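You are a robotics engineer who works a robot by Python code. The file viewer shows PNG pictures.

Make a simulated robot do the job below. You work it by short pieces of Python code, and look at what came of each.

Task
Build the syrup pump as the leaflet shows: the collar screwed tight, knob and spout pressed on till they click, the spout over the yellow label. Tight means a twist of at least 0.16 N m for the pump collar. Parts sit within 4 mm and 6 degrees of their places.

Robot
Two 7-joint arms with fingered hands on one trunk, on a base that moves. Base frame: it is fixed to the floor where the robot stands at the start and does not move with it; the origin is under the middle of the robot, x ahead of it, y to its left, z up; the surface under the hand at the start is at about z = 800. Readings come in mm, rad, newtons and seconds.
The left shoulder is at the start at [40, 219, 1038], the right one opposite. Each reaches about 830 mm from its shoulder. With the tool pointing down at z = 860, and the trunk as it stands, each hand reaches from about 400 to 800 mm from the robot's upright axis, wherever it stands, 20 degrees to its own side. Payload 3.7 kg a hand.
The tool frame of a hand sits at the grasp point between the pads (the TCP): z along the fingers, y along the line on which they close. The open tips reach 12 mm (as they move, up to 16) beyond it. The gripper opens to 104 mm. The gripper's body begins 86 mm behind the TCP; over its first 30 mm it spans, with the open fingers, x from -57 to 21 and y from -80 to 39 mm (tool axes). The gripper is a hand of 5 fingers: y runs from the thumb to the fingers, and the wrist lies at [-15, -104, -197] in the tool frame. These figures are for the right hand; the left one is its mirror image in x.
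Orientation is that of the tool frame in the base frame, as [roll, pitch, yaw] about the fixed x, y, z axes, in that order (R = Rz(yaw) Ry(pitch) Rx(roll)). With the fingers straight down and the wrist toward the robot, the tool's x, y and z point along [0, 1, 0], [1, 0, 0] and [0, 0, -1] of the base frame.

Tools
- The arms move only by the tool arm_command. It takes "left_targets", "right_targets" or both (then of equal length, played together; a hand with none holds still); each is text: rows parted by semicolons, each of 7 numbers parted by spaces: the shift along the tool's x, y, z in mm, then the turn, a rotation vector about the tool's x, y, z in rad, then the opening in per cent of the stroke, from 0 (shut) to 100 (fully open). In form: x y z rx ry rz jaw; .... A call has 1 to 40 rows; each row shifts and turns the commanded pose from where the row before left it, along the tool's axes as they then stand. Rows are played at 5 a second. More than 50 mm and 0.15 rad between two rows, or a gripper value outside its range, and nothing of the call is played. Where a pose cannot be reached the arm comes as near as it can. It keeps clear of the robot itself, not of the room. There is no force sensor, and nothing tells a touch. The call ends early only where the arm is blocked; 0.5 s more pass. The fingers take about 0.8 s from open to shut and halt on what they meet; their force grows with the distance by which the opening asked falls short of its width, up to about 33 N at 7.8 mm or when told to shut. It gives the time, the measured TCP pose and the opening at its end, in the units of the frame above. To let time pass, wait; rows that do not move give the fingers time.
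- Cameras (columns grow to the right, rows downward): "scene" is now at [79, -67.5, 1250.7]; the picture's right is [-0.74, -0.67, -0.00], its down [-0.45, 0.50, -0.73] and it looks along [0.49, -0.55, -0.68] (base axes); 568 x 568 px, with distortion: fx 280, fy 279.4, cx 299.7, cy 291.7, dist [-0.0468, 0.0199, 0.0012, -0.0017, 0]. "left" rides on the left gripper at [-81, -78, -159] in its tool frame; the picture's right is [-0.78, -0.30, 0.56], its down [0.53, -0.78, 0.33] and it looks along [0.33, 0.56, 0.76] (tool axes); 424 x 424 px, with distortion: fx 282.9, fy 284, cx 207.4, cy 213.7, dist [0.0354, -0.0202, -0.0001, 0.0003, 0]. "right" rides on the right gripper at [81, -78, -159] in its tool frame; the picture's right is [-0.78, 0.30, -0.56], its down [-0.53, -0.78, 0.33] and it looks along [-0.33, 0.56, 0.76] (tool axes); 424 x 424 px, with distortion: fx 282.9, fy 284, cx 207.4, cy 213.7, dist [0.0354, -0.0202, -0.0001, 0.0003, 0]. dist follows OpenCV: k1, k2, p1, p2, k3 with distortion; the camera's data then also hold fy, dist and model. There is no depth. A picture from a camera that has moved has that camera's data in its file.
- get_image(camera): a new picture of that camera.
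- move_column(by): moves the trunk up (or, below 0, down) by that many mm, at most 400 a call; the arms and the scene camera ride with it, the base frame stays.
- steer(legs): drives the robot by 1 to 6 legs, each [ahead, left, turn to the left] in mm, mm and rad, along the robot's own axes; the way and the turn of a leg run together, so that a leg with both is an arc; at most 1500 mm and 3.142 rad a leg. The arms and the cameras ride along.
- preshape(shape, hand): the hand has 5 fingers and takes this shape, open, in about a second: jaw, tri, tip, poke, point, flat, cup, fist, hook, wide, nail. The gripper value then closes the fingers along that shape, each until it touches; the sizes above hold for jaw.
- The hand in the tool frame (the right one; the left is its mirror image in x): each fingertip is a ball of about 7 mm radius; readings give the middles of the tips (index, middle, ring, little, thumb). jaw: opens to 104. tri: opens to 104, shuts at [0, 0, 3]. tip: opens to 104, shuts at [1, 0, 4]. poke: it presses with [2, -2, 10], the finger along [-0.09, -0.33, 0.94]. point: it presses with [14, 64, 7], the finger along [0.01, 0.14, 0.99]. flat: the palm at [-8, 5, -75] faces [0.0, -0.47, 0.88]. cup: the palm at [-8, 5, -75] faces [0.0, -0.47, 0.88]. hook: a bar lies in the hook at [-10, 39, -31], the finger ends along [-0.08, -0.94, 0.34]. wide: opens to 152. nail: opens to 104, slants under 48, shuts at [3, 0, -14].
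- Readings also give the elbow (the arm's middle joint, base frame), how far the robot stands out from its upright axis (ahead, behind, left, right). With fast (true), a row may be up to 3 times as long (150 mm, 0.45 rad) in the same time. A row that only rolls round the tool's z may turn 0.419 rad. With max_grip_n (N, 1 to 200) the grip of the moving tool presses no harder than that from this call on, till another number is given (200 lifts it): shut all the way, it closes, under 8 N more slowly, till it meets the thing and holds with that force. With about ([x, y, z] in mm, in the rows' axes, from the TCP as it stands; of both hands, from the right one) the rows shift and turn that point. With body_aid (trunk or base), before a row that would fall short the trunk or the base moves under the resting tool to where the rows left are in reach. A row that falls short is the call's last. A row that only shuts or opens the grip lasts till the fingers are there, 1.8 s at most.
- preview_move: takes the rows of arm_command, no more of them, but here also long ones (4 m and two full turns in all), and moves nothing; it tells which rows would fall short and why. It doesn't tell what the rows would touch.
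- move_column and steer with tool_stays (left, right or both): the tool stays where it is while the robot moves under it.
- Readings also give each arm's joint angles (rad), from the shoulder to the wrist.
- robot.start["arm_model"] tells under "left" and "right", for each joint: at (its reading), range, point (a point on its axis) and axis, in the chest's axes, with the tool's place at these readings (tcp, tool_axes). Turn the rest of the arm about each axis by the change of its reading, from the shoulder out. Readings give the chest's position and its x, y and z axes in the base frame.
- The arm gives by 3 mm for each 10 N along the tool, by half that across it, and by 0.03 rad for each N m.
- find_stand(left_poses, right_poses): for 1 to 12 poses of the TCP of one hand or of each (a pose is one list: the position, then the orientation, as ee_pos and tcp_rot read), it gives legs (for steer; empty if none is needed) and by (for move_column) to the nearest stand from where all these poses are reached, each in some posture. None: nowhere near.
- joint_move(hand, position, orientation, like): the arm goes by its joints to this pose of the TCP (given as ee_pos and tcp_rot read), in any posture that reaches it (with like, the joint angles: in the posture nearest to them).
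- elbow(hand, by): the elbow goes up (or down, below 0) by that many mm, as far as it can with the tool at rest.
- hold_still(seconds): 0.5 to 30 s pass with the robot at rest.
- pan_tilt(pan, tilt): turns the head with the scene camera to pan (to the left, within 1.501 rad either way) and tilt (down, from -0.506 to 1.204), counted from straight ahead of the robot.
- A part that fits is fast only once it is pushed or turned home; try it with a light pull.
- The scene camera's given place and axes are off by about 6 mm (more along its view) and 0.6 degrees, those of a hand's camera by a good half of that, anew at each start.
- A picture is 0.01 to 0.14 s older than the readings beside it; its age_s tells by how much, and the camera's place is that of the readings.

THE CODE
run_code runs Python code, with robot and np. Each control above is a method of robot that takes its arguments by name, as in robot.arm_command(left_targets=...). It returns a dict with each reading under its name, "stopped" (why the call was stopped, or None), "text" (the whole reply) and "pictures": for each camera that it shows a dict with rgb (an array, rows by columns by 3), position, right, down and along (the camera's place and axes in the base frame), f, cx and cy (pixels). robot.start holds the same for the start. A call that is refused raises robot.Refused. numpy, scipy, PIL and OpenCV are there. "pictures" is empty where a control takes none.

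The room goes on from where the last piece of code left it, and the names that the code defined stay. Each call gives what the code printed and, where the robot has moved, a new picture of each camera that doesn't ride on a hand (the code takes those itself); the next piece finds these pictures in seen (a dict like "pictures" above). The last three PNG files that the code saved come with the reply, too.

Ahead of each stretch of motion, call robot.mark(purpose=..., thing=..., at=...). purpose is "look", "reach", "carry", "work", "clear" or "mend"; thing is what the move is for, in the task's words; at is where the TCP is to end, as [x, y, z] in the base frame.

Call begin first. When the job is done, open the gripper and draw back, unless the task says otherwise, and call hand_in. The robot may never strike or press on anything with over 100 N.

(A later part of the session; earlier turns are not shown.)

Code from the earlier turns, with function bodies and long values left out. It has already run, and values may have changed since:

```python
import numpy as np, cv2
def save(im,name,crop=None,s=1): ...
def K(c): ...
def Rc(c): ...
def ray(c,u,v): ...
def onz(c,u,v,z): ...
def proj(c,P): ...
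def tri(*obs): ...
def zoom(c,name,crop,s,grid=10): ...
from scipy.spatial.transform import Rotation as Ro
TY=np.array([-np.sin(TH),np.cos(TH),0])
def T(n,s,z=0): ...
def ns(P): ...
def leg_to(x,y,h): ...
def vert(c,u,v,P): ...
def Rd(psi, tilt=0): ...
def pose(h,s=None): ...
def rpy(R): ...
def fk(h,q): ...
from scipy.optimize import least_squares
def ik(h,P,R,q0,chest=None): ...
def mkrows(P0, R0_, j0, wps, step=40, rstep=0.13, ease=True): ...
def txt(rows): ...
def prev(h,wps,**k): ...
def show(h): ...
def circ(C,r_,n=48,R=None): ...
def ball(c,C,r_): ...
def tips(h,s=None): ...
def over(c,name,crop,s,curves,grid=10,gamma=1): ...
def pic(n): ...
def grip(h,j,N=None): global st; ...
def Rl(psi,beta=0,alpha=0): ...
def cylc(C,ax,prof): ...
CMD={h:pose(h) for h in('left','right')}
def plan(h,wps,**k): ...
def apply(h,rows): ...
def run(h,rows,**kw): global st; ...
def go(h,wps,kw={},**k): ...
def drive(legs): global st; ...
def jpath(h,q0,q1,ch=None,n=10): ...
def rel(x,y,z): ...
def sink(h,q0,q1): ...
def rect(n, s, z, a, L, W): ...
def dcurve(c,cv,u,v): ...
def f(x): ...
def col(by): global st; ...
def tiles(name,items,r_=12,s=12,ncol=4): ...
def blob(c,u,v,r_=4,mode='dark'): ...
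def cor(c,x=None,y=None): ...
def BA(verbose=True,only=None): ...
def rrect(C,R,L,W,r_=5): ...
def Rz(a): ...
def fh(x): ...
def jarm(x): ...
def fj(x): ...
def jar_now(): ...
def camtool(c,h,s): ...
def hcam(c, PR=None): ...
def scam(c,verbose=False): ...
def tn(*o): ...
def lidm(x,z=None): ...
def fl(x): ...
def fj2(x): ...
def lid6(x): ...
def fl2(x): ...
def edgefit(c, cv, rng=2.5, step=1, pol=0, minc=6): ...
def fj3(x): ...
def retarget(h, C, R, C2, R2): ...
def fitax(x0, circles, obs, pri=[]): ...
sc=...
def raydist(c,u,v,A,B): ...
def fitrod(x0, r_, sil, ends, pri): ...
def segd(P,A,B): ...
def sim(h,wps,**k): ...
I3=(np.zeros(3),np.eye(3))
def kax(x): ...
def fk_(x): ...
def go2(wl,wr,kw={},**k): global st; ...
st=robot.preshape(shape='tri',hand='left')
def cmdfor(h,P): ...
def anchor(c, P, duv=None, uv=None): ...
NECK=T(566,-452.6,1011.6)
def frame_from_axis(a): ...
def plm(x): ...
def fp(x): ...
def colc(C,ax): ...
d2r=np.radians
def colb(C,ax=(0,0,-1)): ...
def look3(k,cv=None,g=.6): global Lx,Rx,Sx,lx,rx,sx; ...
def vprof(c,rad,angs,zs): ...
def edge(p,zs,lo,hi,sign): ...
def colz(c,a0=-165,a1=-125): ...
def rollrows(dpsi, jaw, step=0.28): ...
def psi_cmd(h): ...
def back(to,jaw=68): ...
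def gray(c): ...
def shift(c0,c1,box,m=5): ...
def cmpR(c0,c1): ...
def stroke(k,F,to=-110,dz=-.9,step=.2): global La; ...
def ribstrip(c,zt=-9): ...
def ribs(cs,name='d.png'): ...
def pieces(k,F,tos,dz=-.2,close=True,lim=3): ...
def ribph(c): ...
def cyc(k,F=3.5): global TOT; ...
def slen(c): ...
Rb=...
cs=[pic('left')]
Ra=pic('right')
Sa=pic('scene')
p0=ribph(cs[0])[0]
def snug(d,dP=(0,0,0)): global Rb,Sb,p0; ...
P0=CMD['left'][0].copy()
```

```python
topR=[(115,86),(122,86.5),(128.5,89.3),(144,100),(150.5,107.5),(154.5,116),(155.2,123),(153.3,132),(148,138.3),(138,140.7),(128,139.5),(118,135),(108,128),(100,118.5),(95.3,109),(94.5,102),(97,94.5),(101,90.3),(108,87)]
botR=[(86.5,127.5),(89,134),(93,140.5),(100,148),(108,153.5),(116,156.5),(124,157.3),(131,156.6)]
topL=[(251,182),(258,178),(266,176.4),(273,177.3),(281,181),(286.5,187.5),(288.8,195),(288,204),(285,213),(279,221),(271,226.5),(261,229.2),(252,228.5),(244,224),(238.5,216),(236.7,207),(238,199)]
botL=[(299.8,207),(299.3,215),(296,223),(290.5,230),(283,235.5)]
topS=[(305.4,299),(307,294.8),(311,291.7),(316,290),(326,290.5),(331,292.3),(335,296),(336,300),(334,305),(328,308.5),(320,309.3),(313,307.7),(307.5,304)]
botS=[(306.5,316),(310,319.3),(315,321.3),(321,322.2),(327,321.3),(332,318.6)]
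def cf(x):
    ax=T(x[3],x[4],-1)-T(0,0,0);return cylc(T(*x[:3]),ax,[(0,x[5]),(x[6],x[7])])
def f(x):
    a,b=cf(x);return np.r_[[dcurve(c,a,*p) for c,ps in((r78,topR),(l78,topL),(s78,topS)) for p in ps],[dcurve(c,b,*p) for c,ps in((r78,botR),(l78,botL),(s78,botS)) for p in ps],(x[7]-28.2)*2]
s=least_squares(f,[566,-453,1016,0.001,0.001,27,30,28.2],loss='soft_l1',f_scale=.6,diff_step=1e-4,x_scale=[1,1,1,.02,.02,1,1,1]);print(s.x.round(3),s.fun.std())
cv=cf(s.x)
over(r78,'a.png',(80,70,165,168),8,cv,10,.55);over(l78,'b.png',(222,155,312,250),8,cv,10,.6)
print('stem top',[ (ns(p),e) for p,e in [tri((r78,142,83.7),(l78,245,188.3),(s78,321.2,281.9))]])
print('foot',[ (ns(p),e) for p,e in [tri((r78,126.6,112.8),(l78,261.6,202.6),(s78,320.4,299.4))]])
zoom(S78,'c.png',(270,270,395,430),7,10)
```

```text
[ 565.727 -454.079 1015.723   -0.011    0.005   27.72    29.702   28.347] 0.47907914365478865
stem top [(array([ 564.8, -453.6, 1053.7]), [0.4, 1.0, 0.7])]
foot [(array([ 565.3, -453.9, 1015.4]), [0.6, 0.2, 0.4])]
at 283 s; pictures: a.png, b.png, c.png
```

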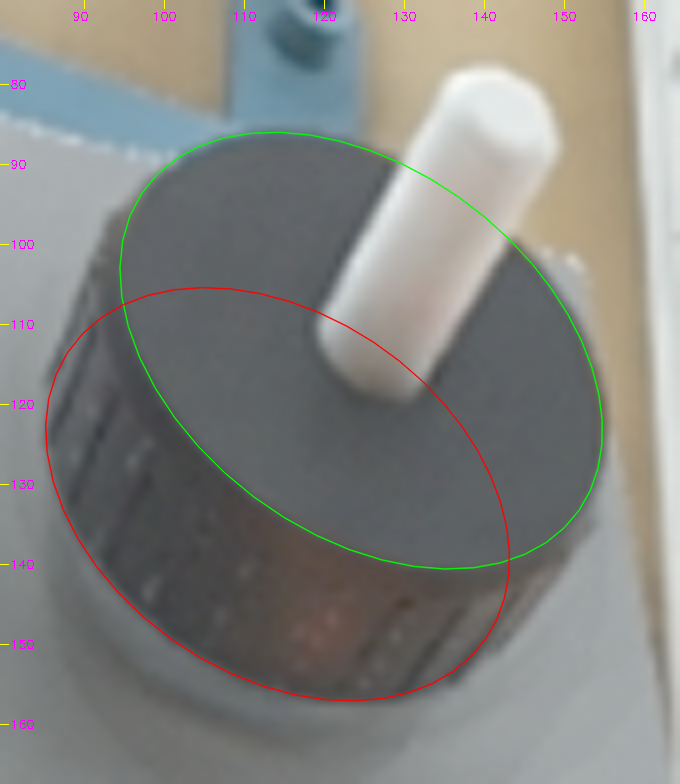

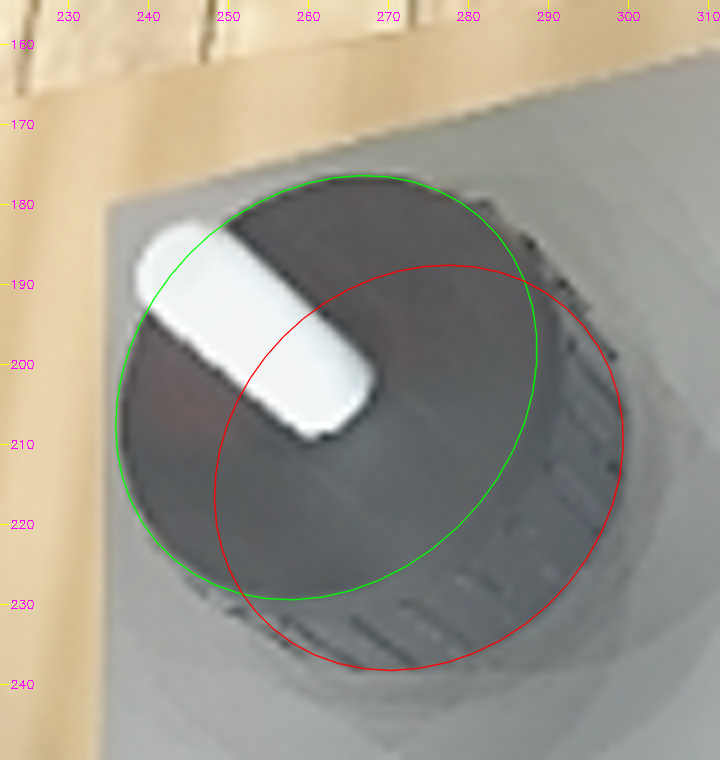

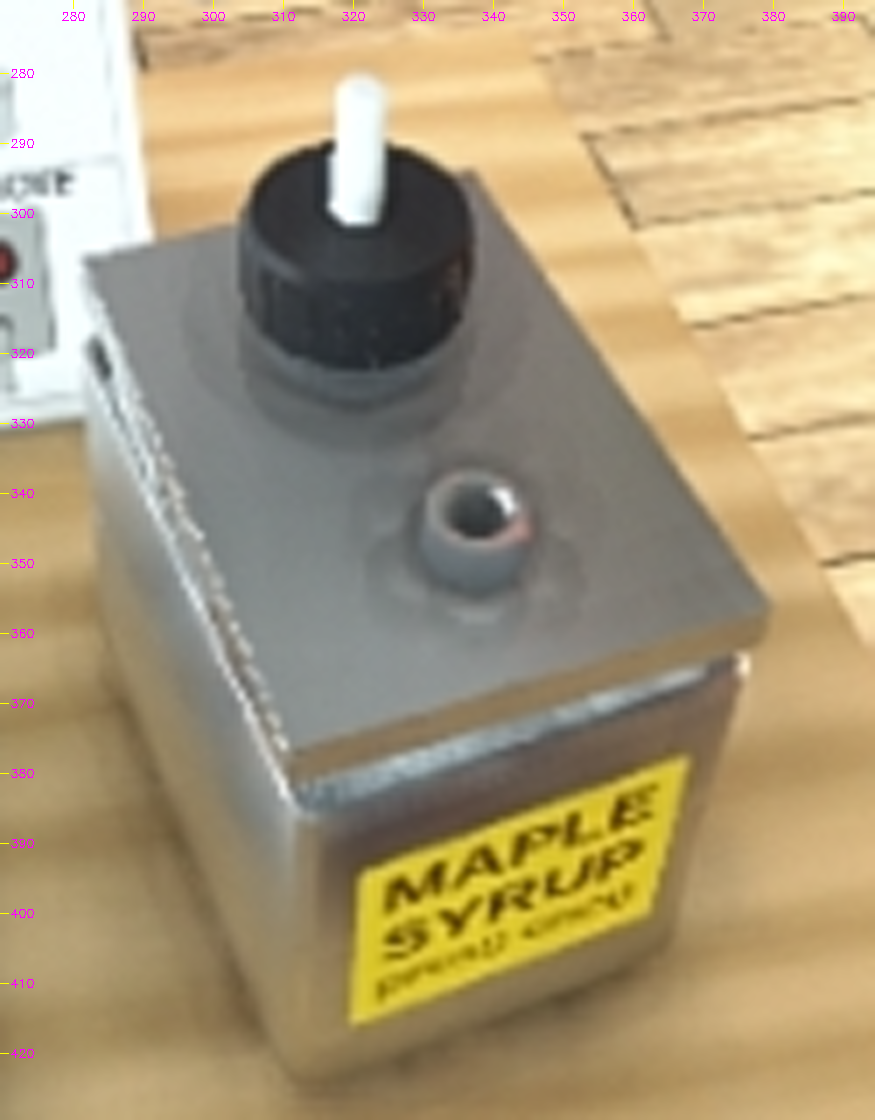

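```python
s78n=scam(S78);r78n=hcam(R78)
def knobc(C): return cylc(C,(0,0,1),[(0,17.8),(20,17.8),(24,15)])
K0=T(563,-121,800)
over(s78n,'a.png',(140,380,185,425),18,knobc(K0),10,1)
over(r78,'b.png',(55,5,105,55),16,knobc(K0),10,1)
zoom(L78,'c.png',(0,0,424,424),2,50);print(proj(l78,K0))
```

```text
[[319.74947467 528.29388184]]
at 283 s; pictures: a.png, b.png, c.png
```

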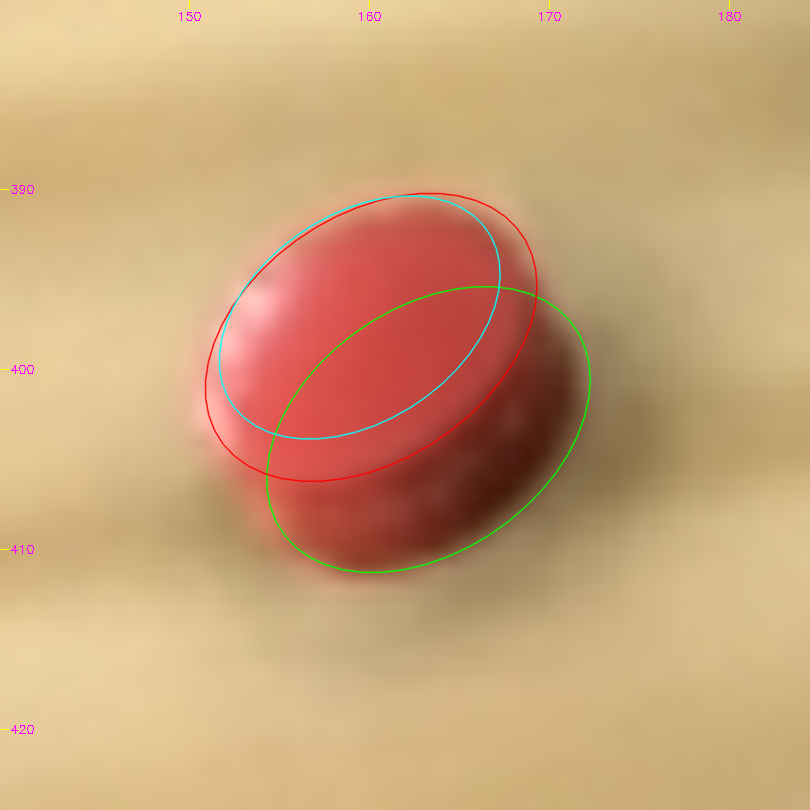

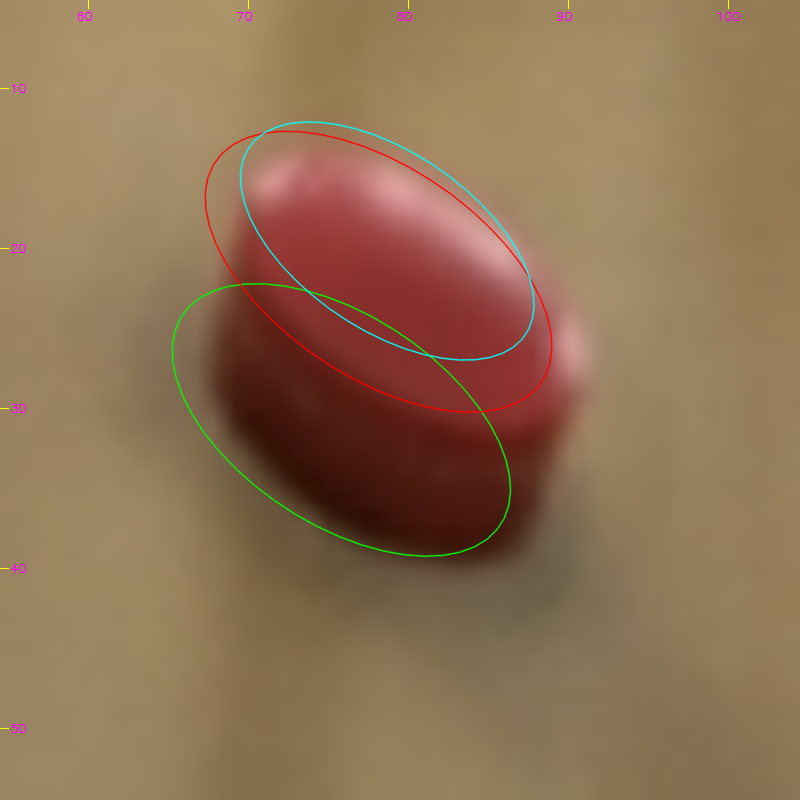

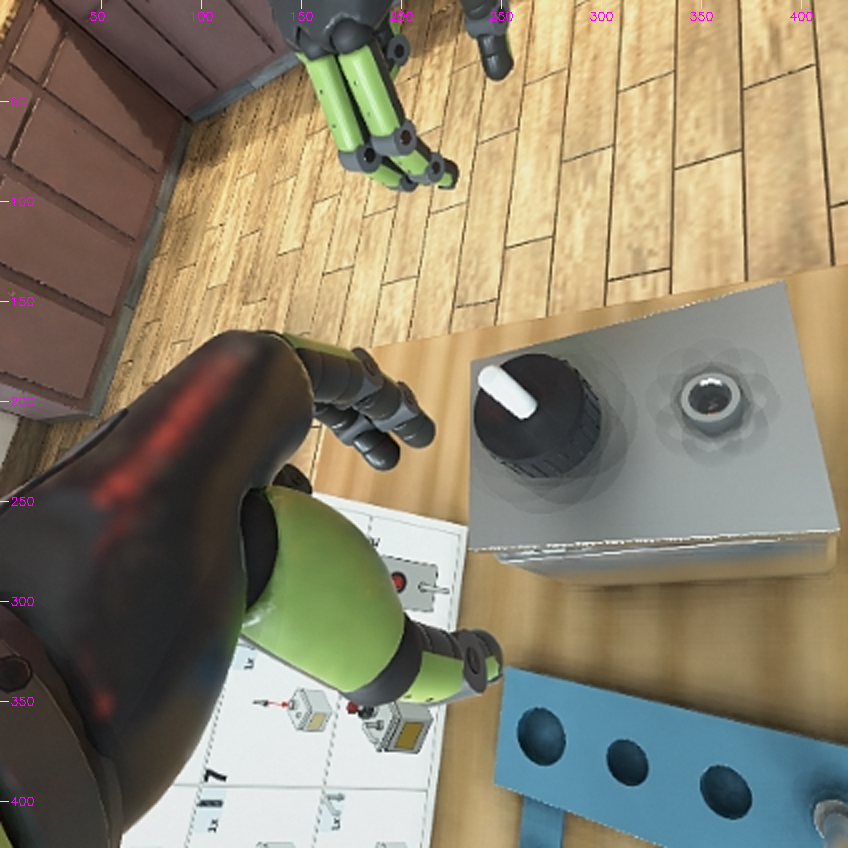

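```python
robot.mark(purpose='reach',thing='knob',at=[float(v) for v in T(563,-121,816)])
wps=[(T(561,-260,1045),Rd(d2r(-55)),62,42),(T(561,-150,940),Rd(d2r(-51)),58,42),(T(561,-118,858),Rd(d2r(-50)),56,34)]
sim('left',wps);go('left',wps)
L79=pic('left');S79=pic('scene');l79=hcam(L79);s79=scam(S79)
over(l79,'a.png',(170,200,310,340),7,knobc(K0),10,1)
zoom(L79,'b.png',(0,0,424,424),2,50)
```

```text
12 [ 1.57  0.89 -1.78  1.82  1.58 -0.72 -0.11] 0.0 [ 291.2  163.1 1115.3] [ 505.3  -28.3 1055.1] {'neck': 334, 'lidFL': 355, 'lidFR': 415, 'sock': 360, 'lidBL': 350}
left ns [ 563.  -120.7  861. ] psi -50.0 z [-0.001 -0.   ] w 60.3 q [1.578, 0.874, -1.782, 1.812, 1.587, -0.726, -0.098] elb [ 290.5  163.8 1117.4] chest 1120.5 stop None
  err [ 2.  -2.7  3. ] rot [ 0.001 -0.001 -0.001] t 287.0
at 287 s; pictures: scene, a.png, b.png
```

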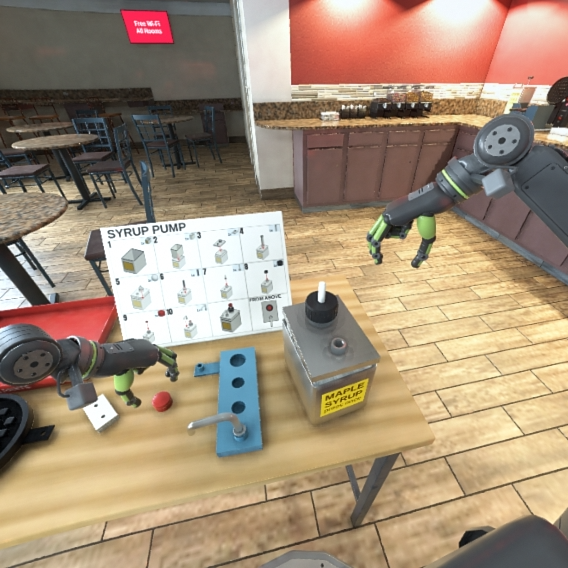

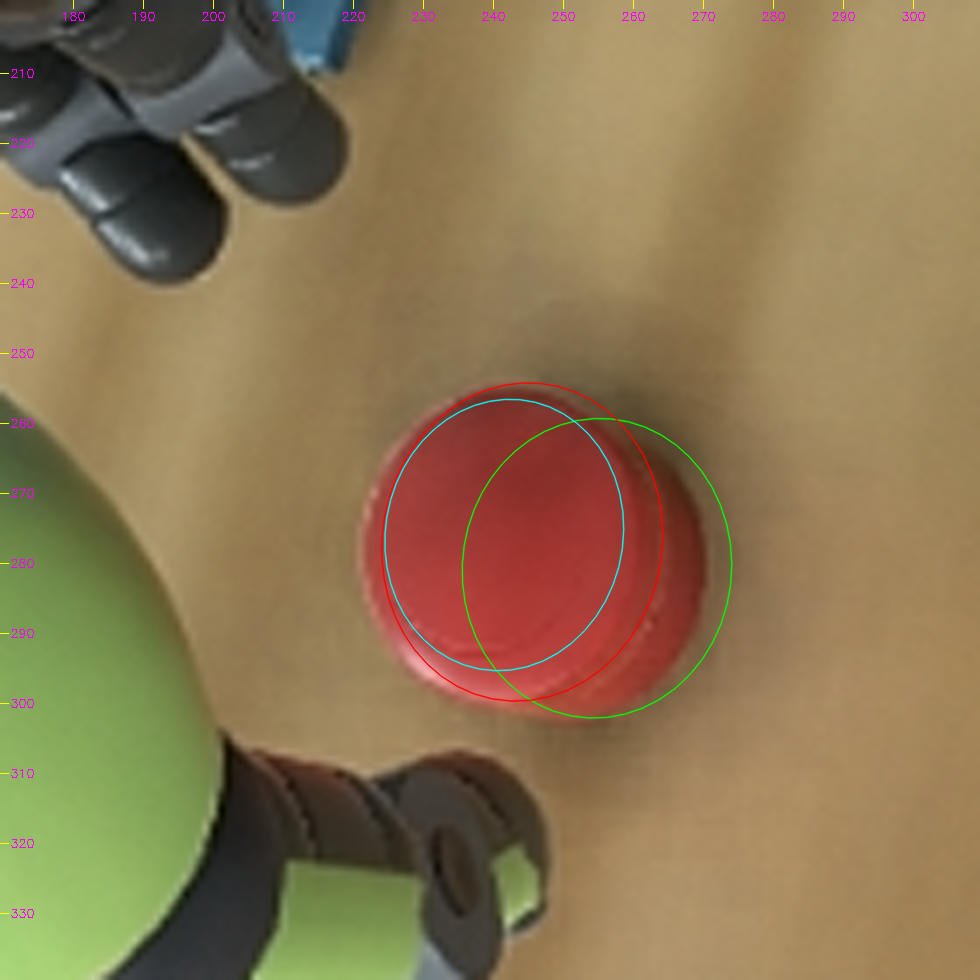

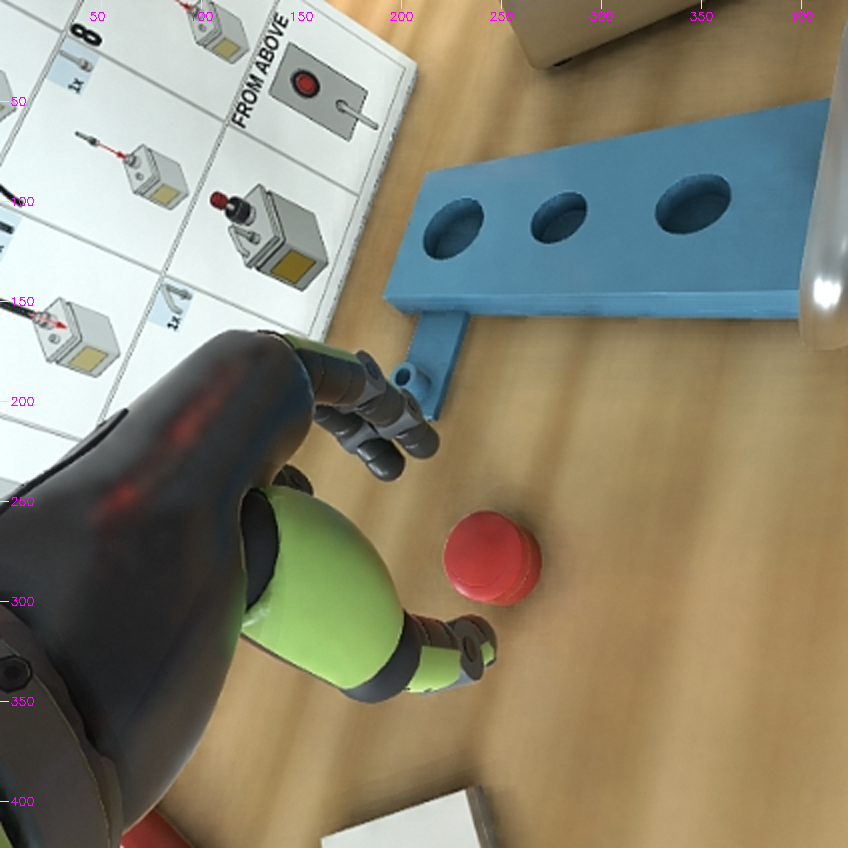

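```python
uv=proj(l79,K0+[0,0,15])[0]+[-3.2,.8];Ka=ns(onz(l79,*uv,815));Kb=ns(onz(l79,*(uv+[2.1,.8]),815));print(Ka,Kb)
K=(Ka+Kb)/2
go('left',[(cmdfor('left',T(K[0],K[1],815.5)),None,54,13)])
L80=pic('left');l80=hcam(L80)
over(l80,'a.png',(160,200,290,330),7,knobc(T(K[0],K[1],800)),10,1);print(st['left_fingertips'])
```

```text
[ 565.6 -119.7  815. ] [ 563.6 -119.5  815. ]
left ns [ 564.4 -120.3  815.5] psi -49.8 z [-0.002  0.001] w 56.2 q [1.529, 0.85, -1.852, 1.766, 1.555, -0.627, -0.119] elb [ 295.8  156.8 1100.3] chest 1116.6 stop None
  err [ 1.8 -3.4  3. ] rot [ 0.003 -0.001 -0.003] t 288.7
Traceback (most recent call last):
  File "code124", line 5, in <module>
    over(l80,'a.png',(160,200,290,330),7,knobc(T(K[0],K[1],800)),10,1);print(st['left_fingertips'])
    ~~~~^^^^^^^^^^^^^^^^^^^^^^^^^^^^^^^^^^^^^^^^^^^^^^^^^^^^^^^^^^^^^^
  File "code10", line 17, in over
    uv=(proj(c,cv)-np.array(crop[:2])+.5)*s-.5
        ~~~~^^^^^^
  File "code2", line 13, in proj
    uv,_=cv2.projectPoints(q,np.zeros(3),np.zeros(3),K(c),np.array(c['dist'],float));return uv[:,0]
                                                     ~^^^
TypeError: 'numpy.ndarray' object is not callable
at 289 s; pictures: scene, a.png
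```

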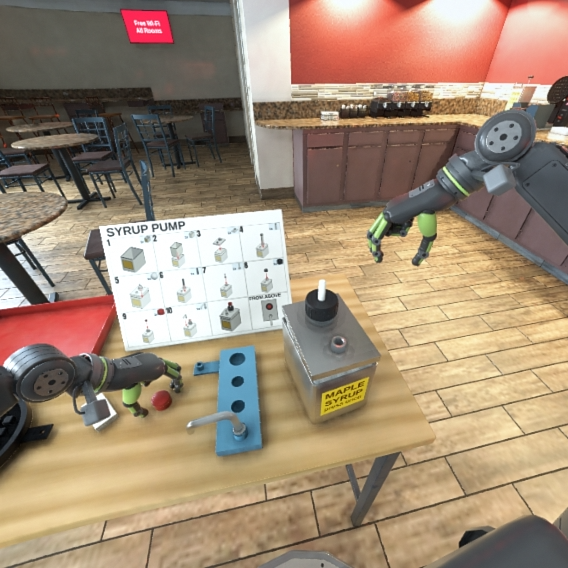

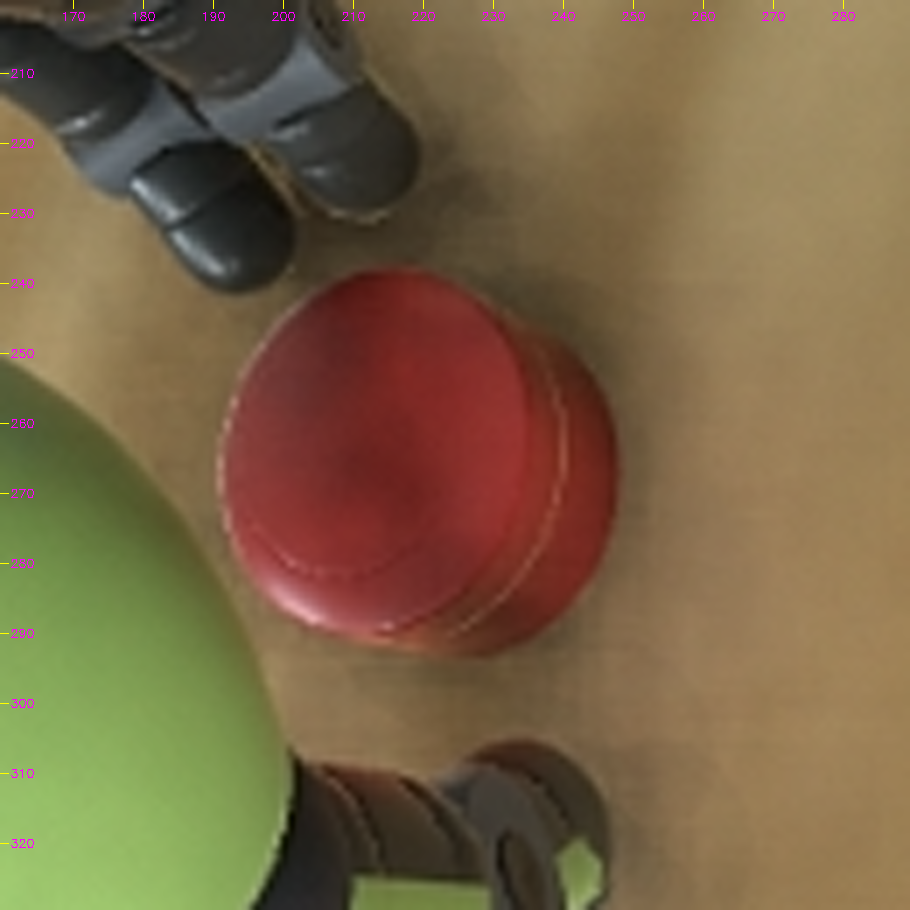

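```python
KN=K
def K(c): return np.array([[c['f'],0,c['cx']],[0,c.get('fy',c['f']),c['cy']],[0,0,1.]])
lt=hcam(L80,I3)
print(onz(lt,213,264,-4.5),st['left_fingertips'])
run('left',[[0,0,0,0,0,0,0]],max_grip_n=8)
L81=pic('left');print(st['left_fingertips'])
robot.mark(purpose='carry',thing='knob',at=[float(v) for v in T(565,-453.6,1056)])
go('left',[(CMD['left'][0]+T(0,0,24),None,0,8)])
L82=pic('left');S82=pic('scene');print(st['left_fingertips'])
def knobt(C,ax=(0,0,-1)): return cylc(C,ax,[(0,17.8),(12,17.8),(20,17.8)])
over(hcam(L81,I3),'a.png',(160,200,290,330),7,knobt([0,0,15.5]),10,1)
over(hcam(L82,I3),'b.png',(160,200,290,330),7,knobt([0,0,15.5]),10,1)
zoom(S82,'c.png',(115,360,195,430),12,10)
```

```text
[-0.92709978  0.86590688 -4.5       ] [[-9.0, 34.8, 4.5], [9.0, 34.6, 3.4], [25.3, -6.8, -56.9], [37.0, -8.5, -61.7], [-0.4, -35.4, 3.7]]
left ns [ 563.5 -119.7  815.3] psi -50.0 z [-0.002  0.001] w 28.6 q [1.529, 0.848, -1.852, 1.766, 1.555, -0.627, -0.119] elb [ 295.8  156.8 1100.3] chest 1116.6 stop None
  err [ 0.9 -2.8  2.8] rot [ 0.003 -0.001 -0.001] t 290.2
[[-8.4, 19.3, 4.4], [8.8, 18.6, 4.1], [25.3, -6.8, -56.9], [36.5, -8.5, -63.5], [-0.1, -26.5, 2.4]]
left ns [ 563.7 -120.6  840.8] psi -50.0 z [-0.001 -0.   ] w 26.7 q [1.569, 0.864, -1.824, 1.789, 1.585, -0.679, -0.113] elb [ 292.8  160.5 1109.1] chest 1116.6 stop None
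  err [ 1.1 -3.7  4.3] rot [ 0.001 -0.001 -0.001] t 291.7
[[-9.2, 18.8, 5.1], [8.8, 18.6, 4.1], [25.2, -5.0, -64.8], [37.2, -6.3, -70.7], [-0.2, -24.8, 2.6]]
at 292 s; pictures: scene, a.png, b.png, c.png
```

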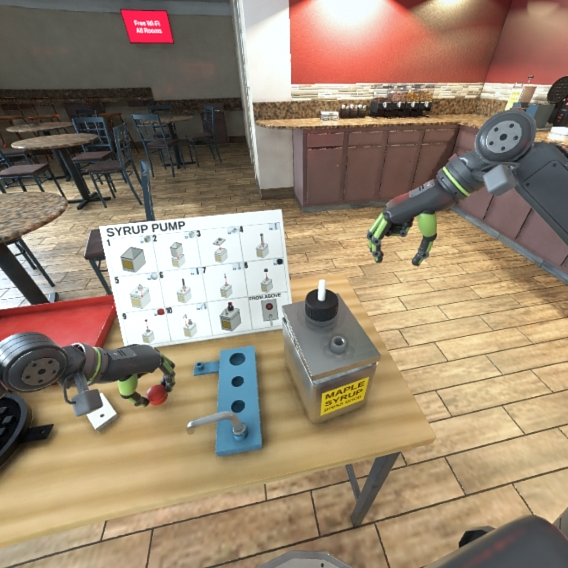

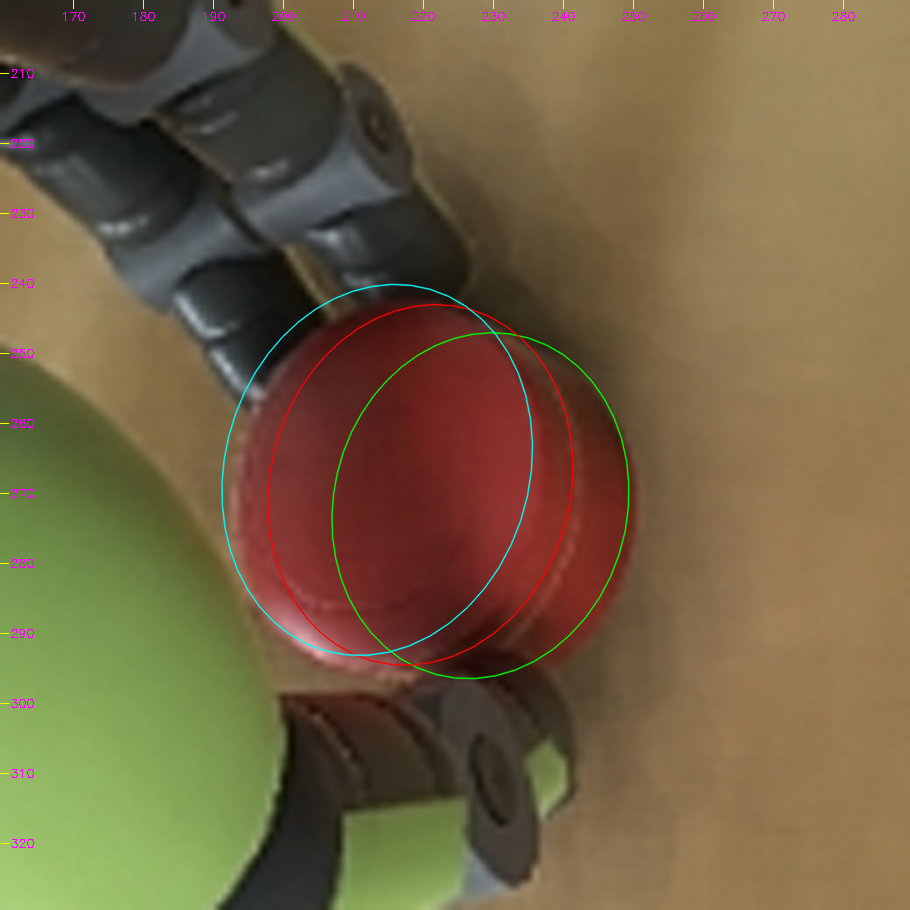

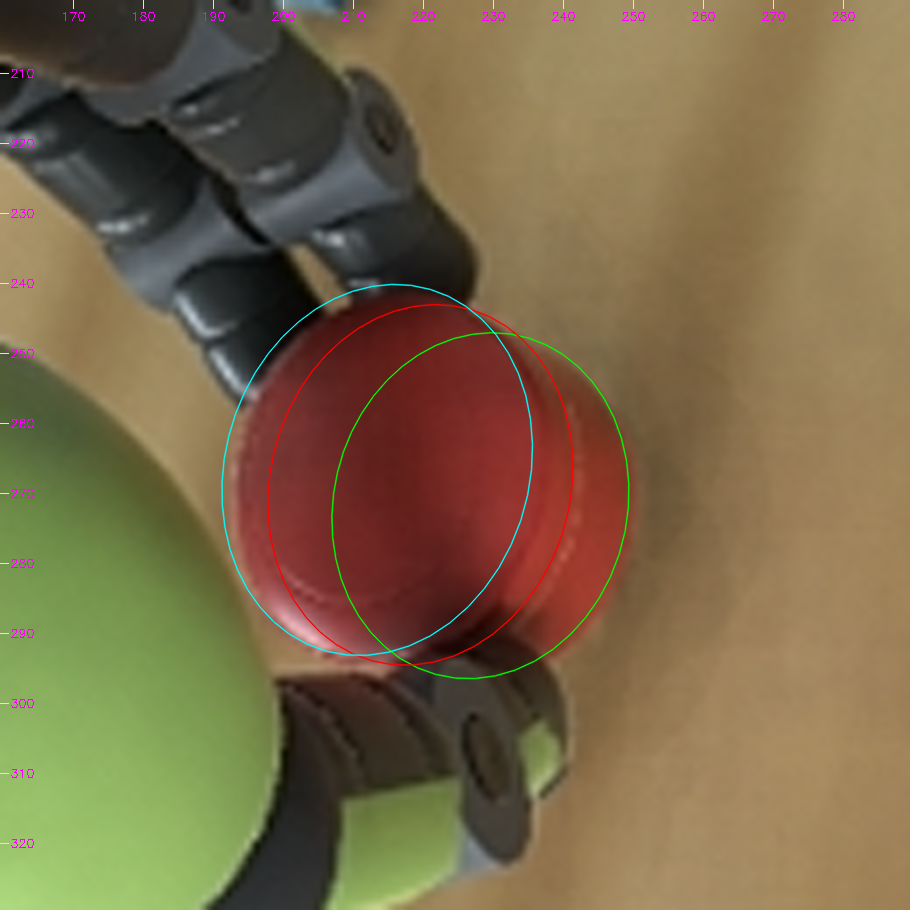

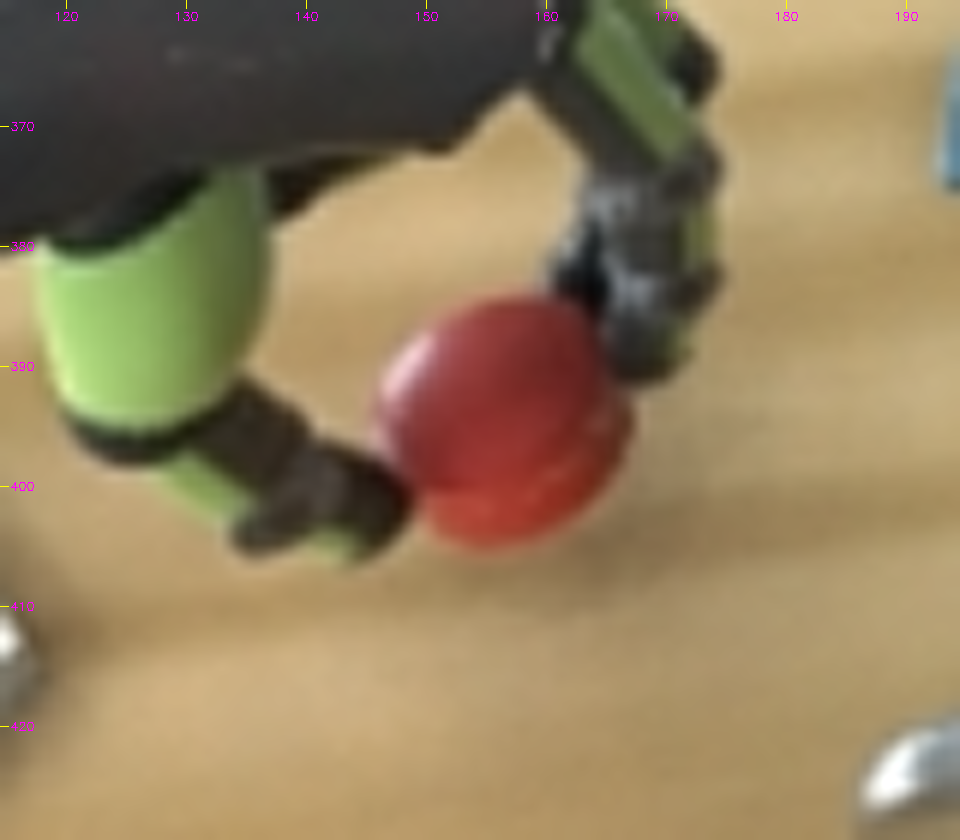

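```python
wps=[(T(562,-135,915),Rd(d2r(-50)),0,28),(T(562,-230,1025),Rd(d2r(-50)),0,34),(T(563,-360,1082),Rd(d2r(-50)),0,34),(T(564,-449.5,1078),Rd(d2r(-50)),0,28)]
sim('left',wps);go('left',wps)
STEM=T(565,-453.7,1053.7)
def look4(k,cv=[],g=.7):
    global Sx,Lx,Rx,sx,lx,rx
    Sx=pic('scene');Lx=pic('left');Rx=pic('right');globals().update({'S%d'%k:Sx,'L%d'%k:Lx,'R%d'%k:Rx})
    sx=anchor(scam(Sx),NECK,duv=(-.7,0));lx=anchor(hcam(Lx),NECK,duv=(-2.1,-.8));rx=anchor(hcam(Rx),NECK,duv=(-1.2,0));globals().update({'s%d'%k:sx,'l%d'%k:lx,'r%d'%k:rx})
    over(sx,'a.png',(290,240,355,330),10,cv,10,g);over(lx,'b.png',(170,215,310,325),7,cv,10,g);over(rx,'c.png',(80,15,205,165),6,cv,10,g)
P,R=pose('left')
look4(83,knobt(P+R@[-1.3,-.8,15.5],(0,0,1))+[circ(STEM,5.9),circ(T(565.6,-454,1015.7),27.7)])
```

```text
19 [ 2.01 -0.04 -1.61  1.33  1.76 -1.03  0.43] 0.0 [ 396.1  -89.8 1250.9] [ 508.4 -359.8 1275.2] {'neck': 282, 'lidFL': 315, 'lidFR': 351, 'sock': 306, 'lidBL': 322}
left ns [ 565.6 -452.1 1079.9] psi -49.8 z [-0.001 -0.   ] w 24.9 q [2.021, -0.04, -1.616, 1.325, 1.772, -1.018, 0.426] elb [ 392.6  -89.7 1256.1] chest 1117.9 stop None
  err [ 1.6 -2.6  1.9] rot [ 0.001 -0.001 -0.003] t 296.5
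at 297 s; pictures: scene, a.png, b.png, c.png
```

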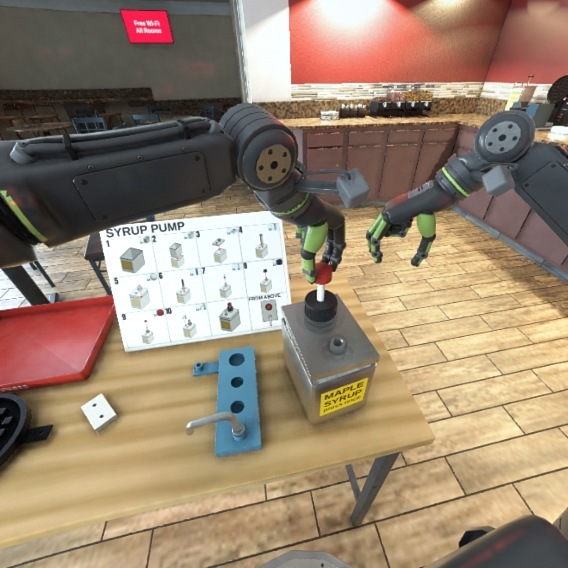

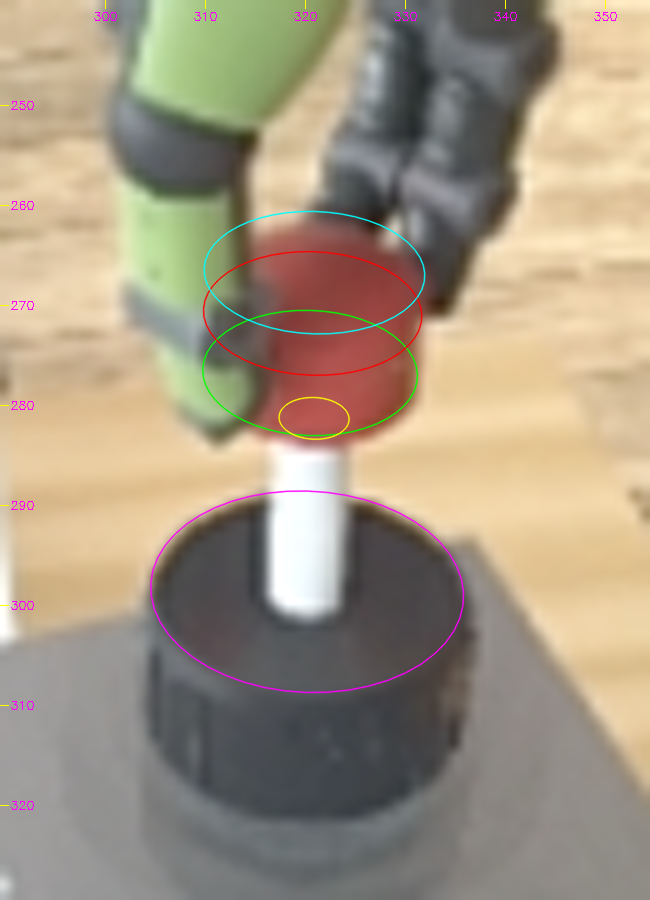

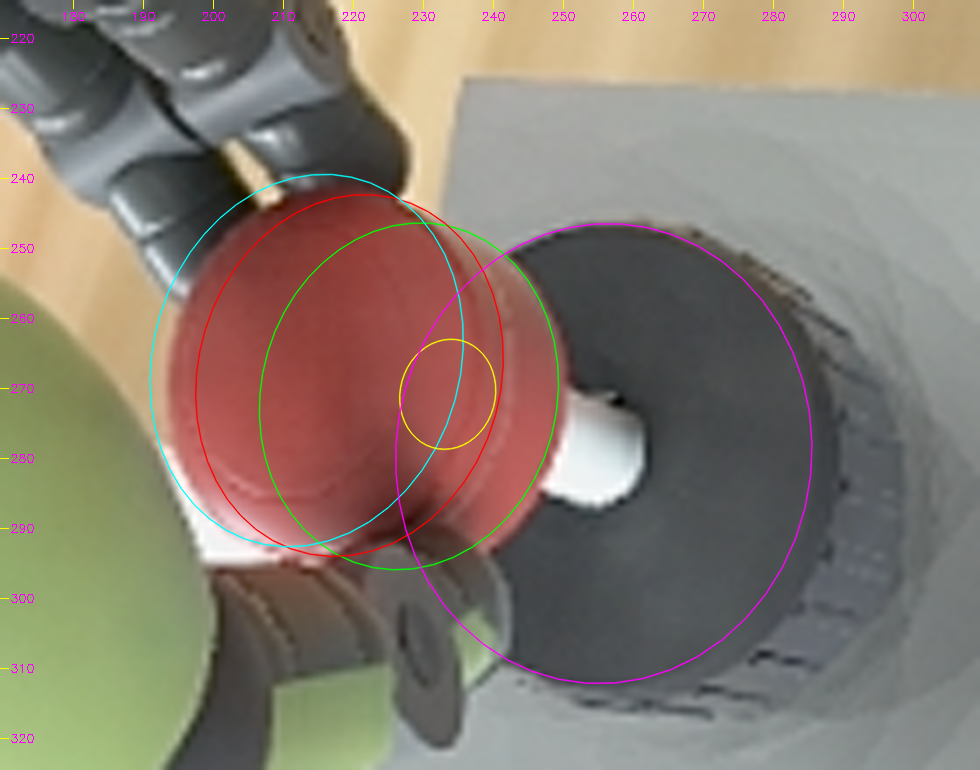

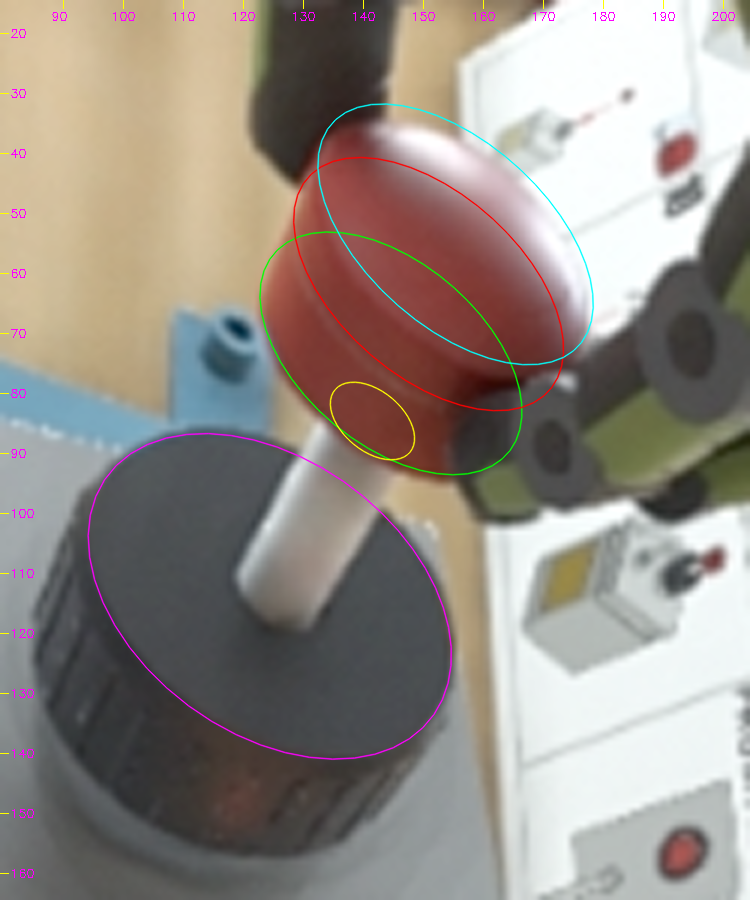

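```python
CT=T(565.6,-454,1015.7)
sA=anchor(s83,CT,duv=(.1,.2));lA=anchor(l83,CT,duv=(.3,0));rA=anchor(r83,CT,duv=(.3,-.6))
bR=[(122.8,65),(123.7,71.5),(126.5,78),(131,83.5),(144,93),(150,94.5),(155,94)]
bL=[(243.5,252),(247.5,257.5),(250,264),(250.6,271),(249.5,279),(246.5,285.5),(242.5,290.5),(239,293.5)]
bS=[(315,282.7),(318,284),(321.5,284.4),(325,283.8),(328.5,282),(331,279.3)]
tR=[(133.5,37.5),(137,35.3),(171.5,54),(176,62),(178,69),(176.5,75)]
tL=[(193.3,270),(194.3,262),(198,254),(204,247),(212,241.8),(218,240.7),(195,280),(199,287.5),(205,292.5)]
def kf(x):
    ax=T(x[3],x[4],1)-T(0,0,0);return cylc(T(*x[:3]),ax,[(0,x[5]),(x[6],x[5])])
def f(x):
    a,b=kf(x);return np.r_[[dcurve(c,a,*p) for c,ps in((rA,bR),(lA,bL),(sA,bS)) for p in ps],[dcurve(c,b,*p) for c,ps in((rA,tR),(lA,tL)) for p in ps],(x[5]-17.8)*3,(x[6]-19.5)]
s=least_squares(f,[565,-453,1064,0.001,0.001,17.8,20],loss='soft_l1',f_scale=.6,diff_step=1e-4,x_scale=[1,1,1,.02,.02,1,1]);print(s.x.round(3),s.fun.std())
cv=kf(s.x)+[circ(STEM,5.9),circ(CT,5.9),circ(CT,27.7)]
over(sA,'a.png',(290,240,355,330),10,cv,10,.7);over(lA,'b.png',(170,215,310,325),7,cv,10,.7);over(rA,'c.png',(80,15,205,165),6,cv,10,.7);print(st['left_fingertips'])
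```

```text
[ 563.981 -451.831 1061.838    0.048   -0.001   17.965   19.347] 0.4070860159513319
[[-8.3, 20.6, 5.8], [7.2, 18.5, 3.5], [25.2, -5.0, -64.8], [37.2, -6.3, -70.7], [-1.0, -25.4, 3.0]]
at 297 s; pictures: a.png, b.png, c.png
```

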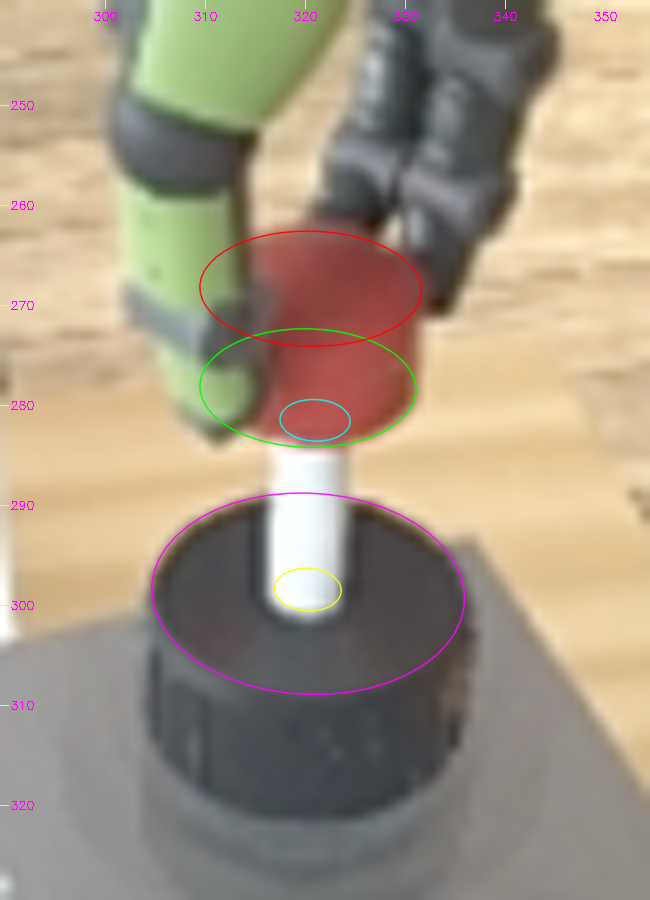

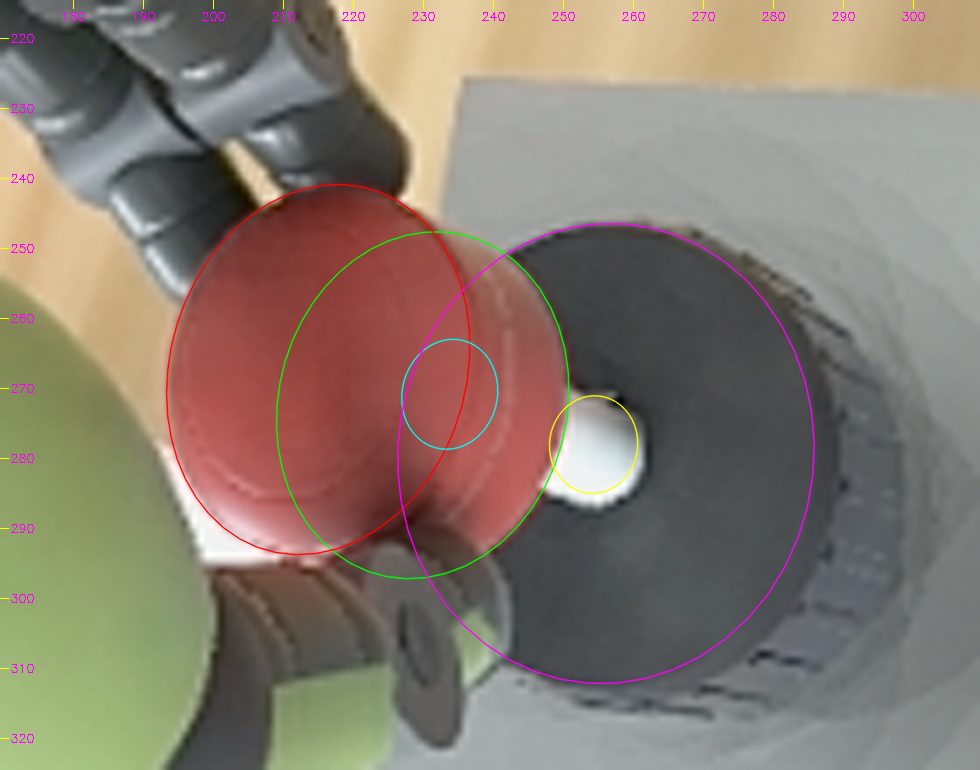

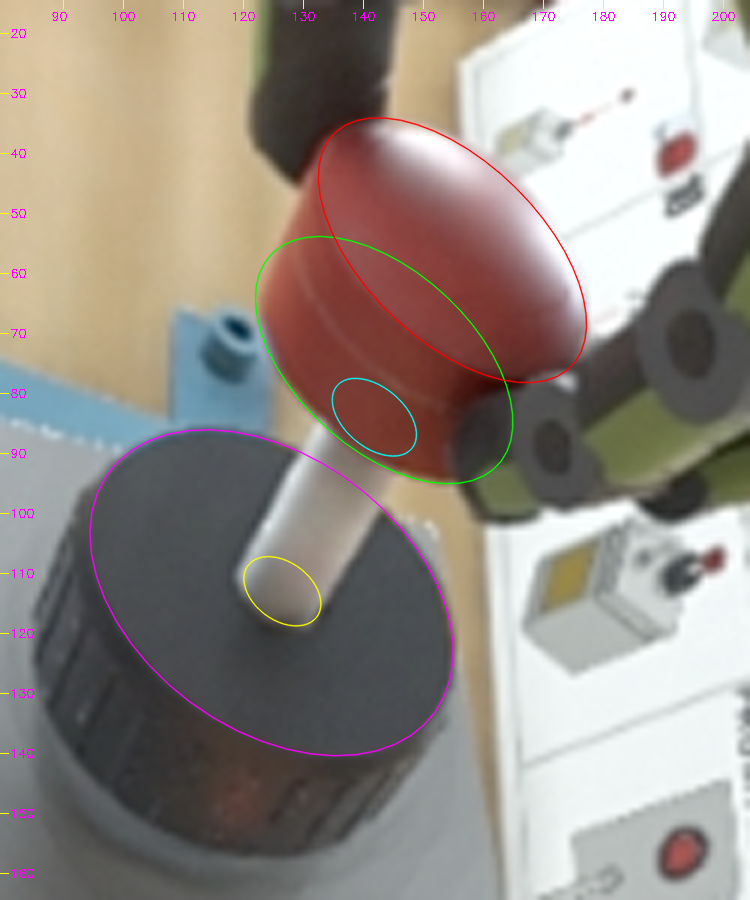

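```python
P,R=pose('left');Pc,Rcm=CMD['left'];KB=T(564,-451.8,1061.8)
D=Ro.from_rotvec(-0.025*np.r_[TY[:2],0]).as_matrix()
print(ns(D@np.array([0,0,1.])*100))
dP=D@(P-KB)-(P-KB)
go('left',[(Pc+dP+T(.7,-1.5,-5),D@Rcm,0,5),(Pc+dP+T(.7,-1.5,-17),D@Rcm,0,4)],ease=False)
P2,R2_=pose('left');kb=P2+R2_@(R.T@(KB-P));print(ns(kb))
look4(84,knobt(kb,(0,0,1))+[circ(CT,5.9),circ(CT,27.7)])
```

```text
[ -2.5   0.  100. ]
left ns [ 566.8 -456.  1064.5] psi -49.8 z [0.022 0.006] w 24.9 q [2.009, -0.04, -1.644, 1.367, 1.716, -0.977, 0.469] elb [ 396.1  -91.1 1248.8] chest 1117.9 stop None
  err [ 2.6 -5.   3.5] rot [ 0.007  0.002 -0.004] t 297.9
[ 565.6 -455.6 1046.4]
at 298 s; pictures: scene, a.png, b.png, c.png
```

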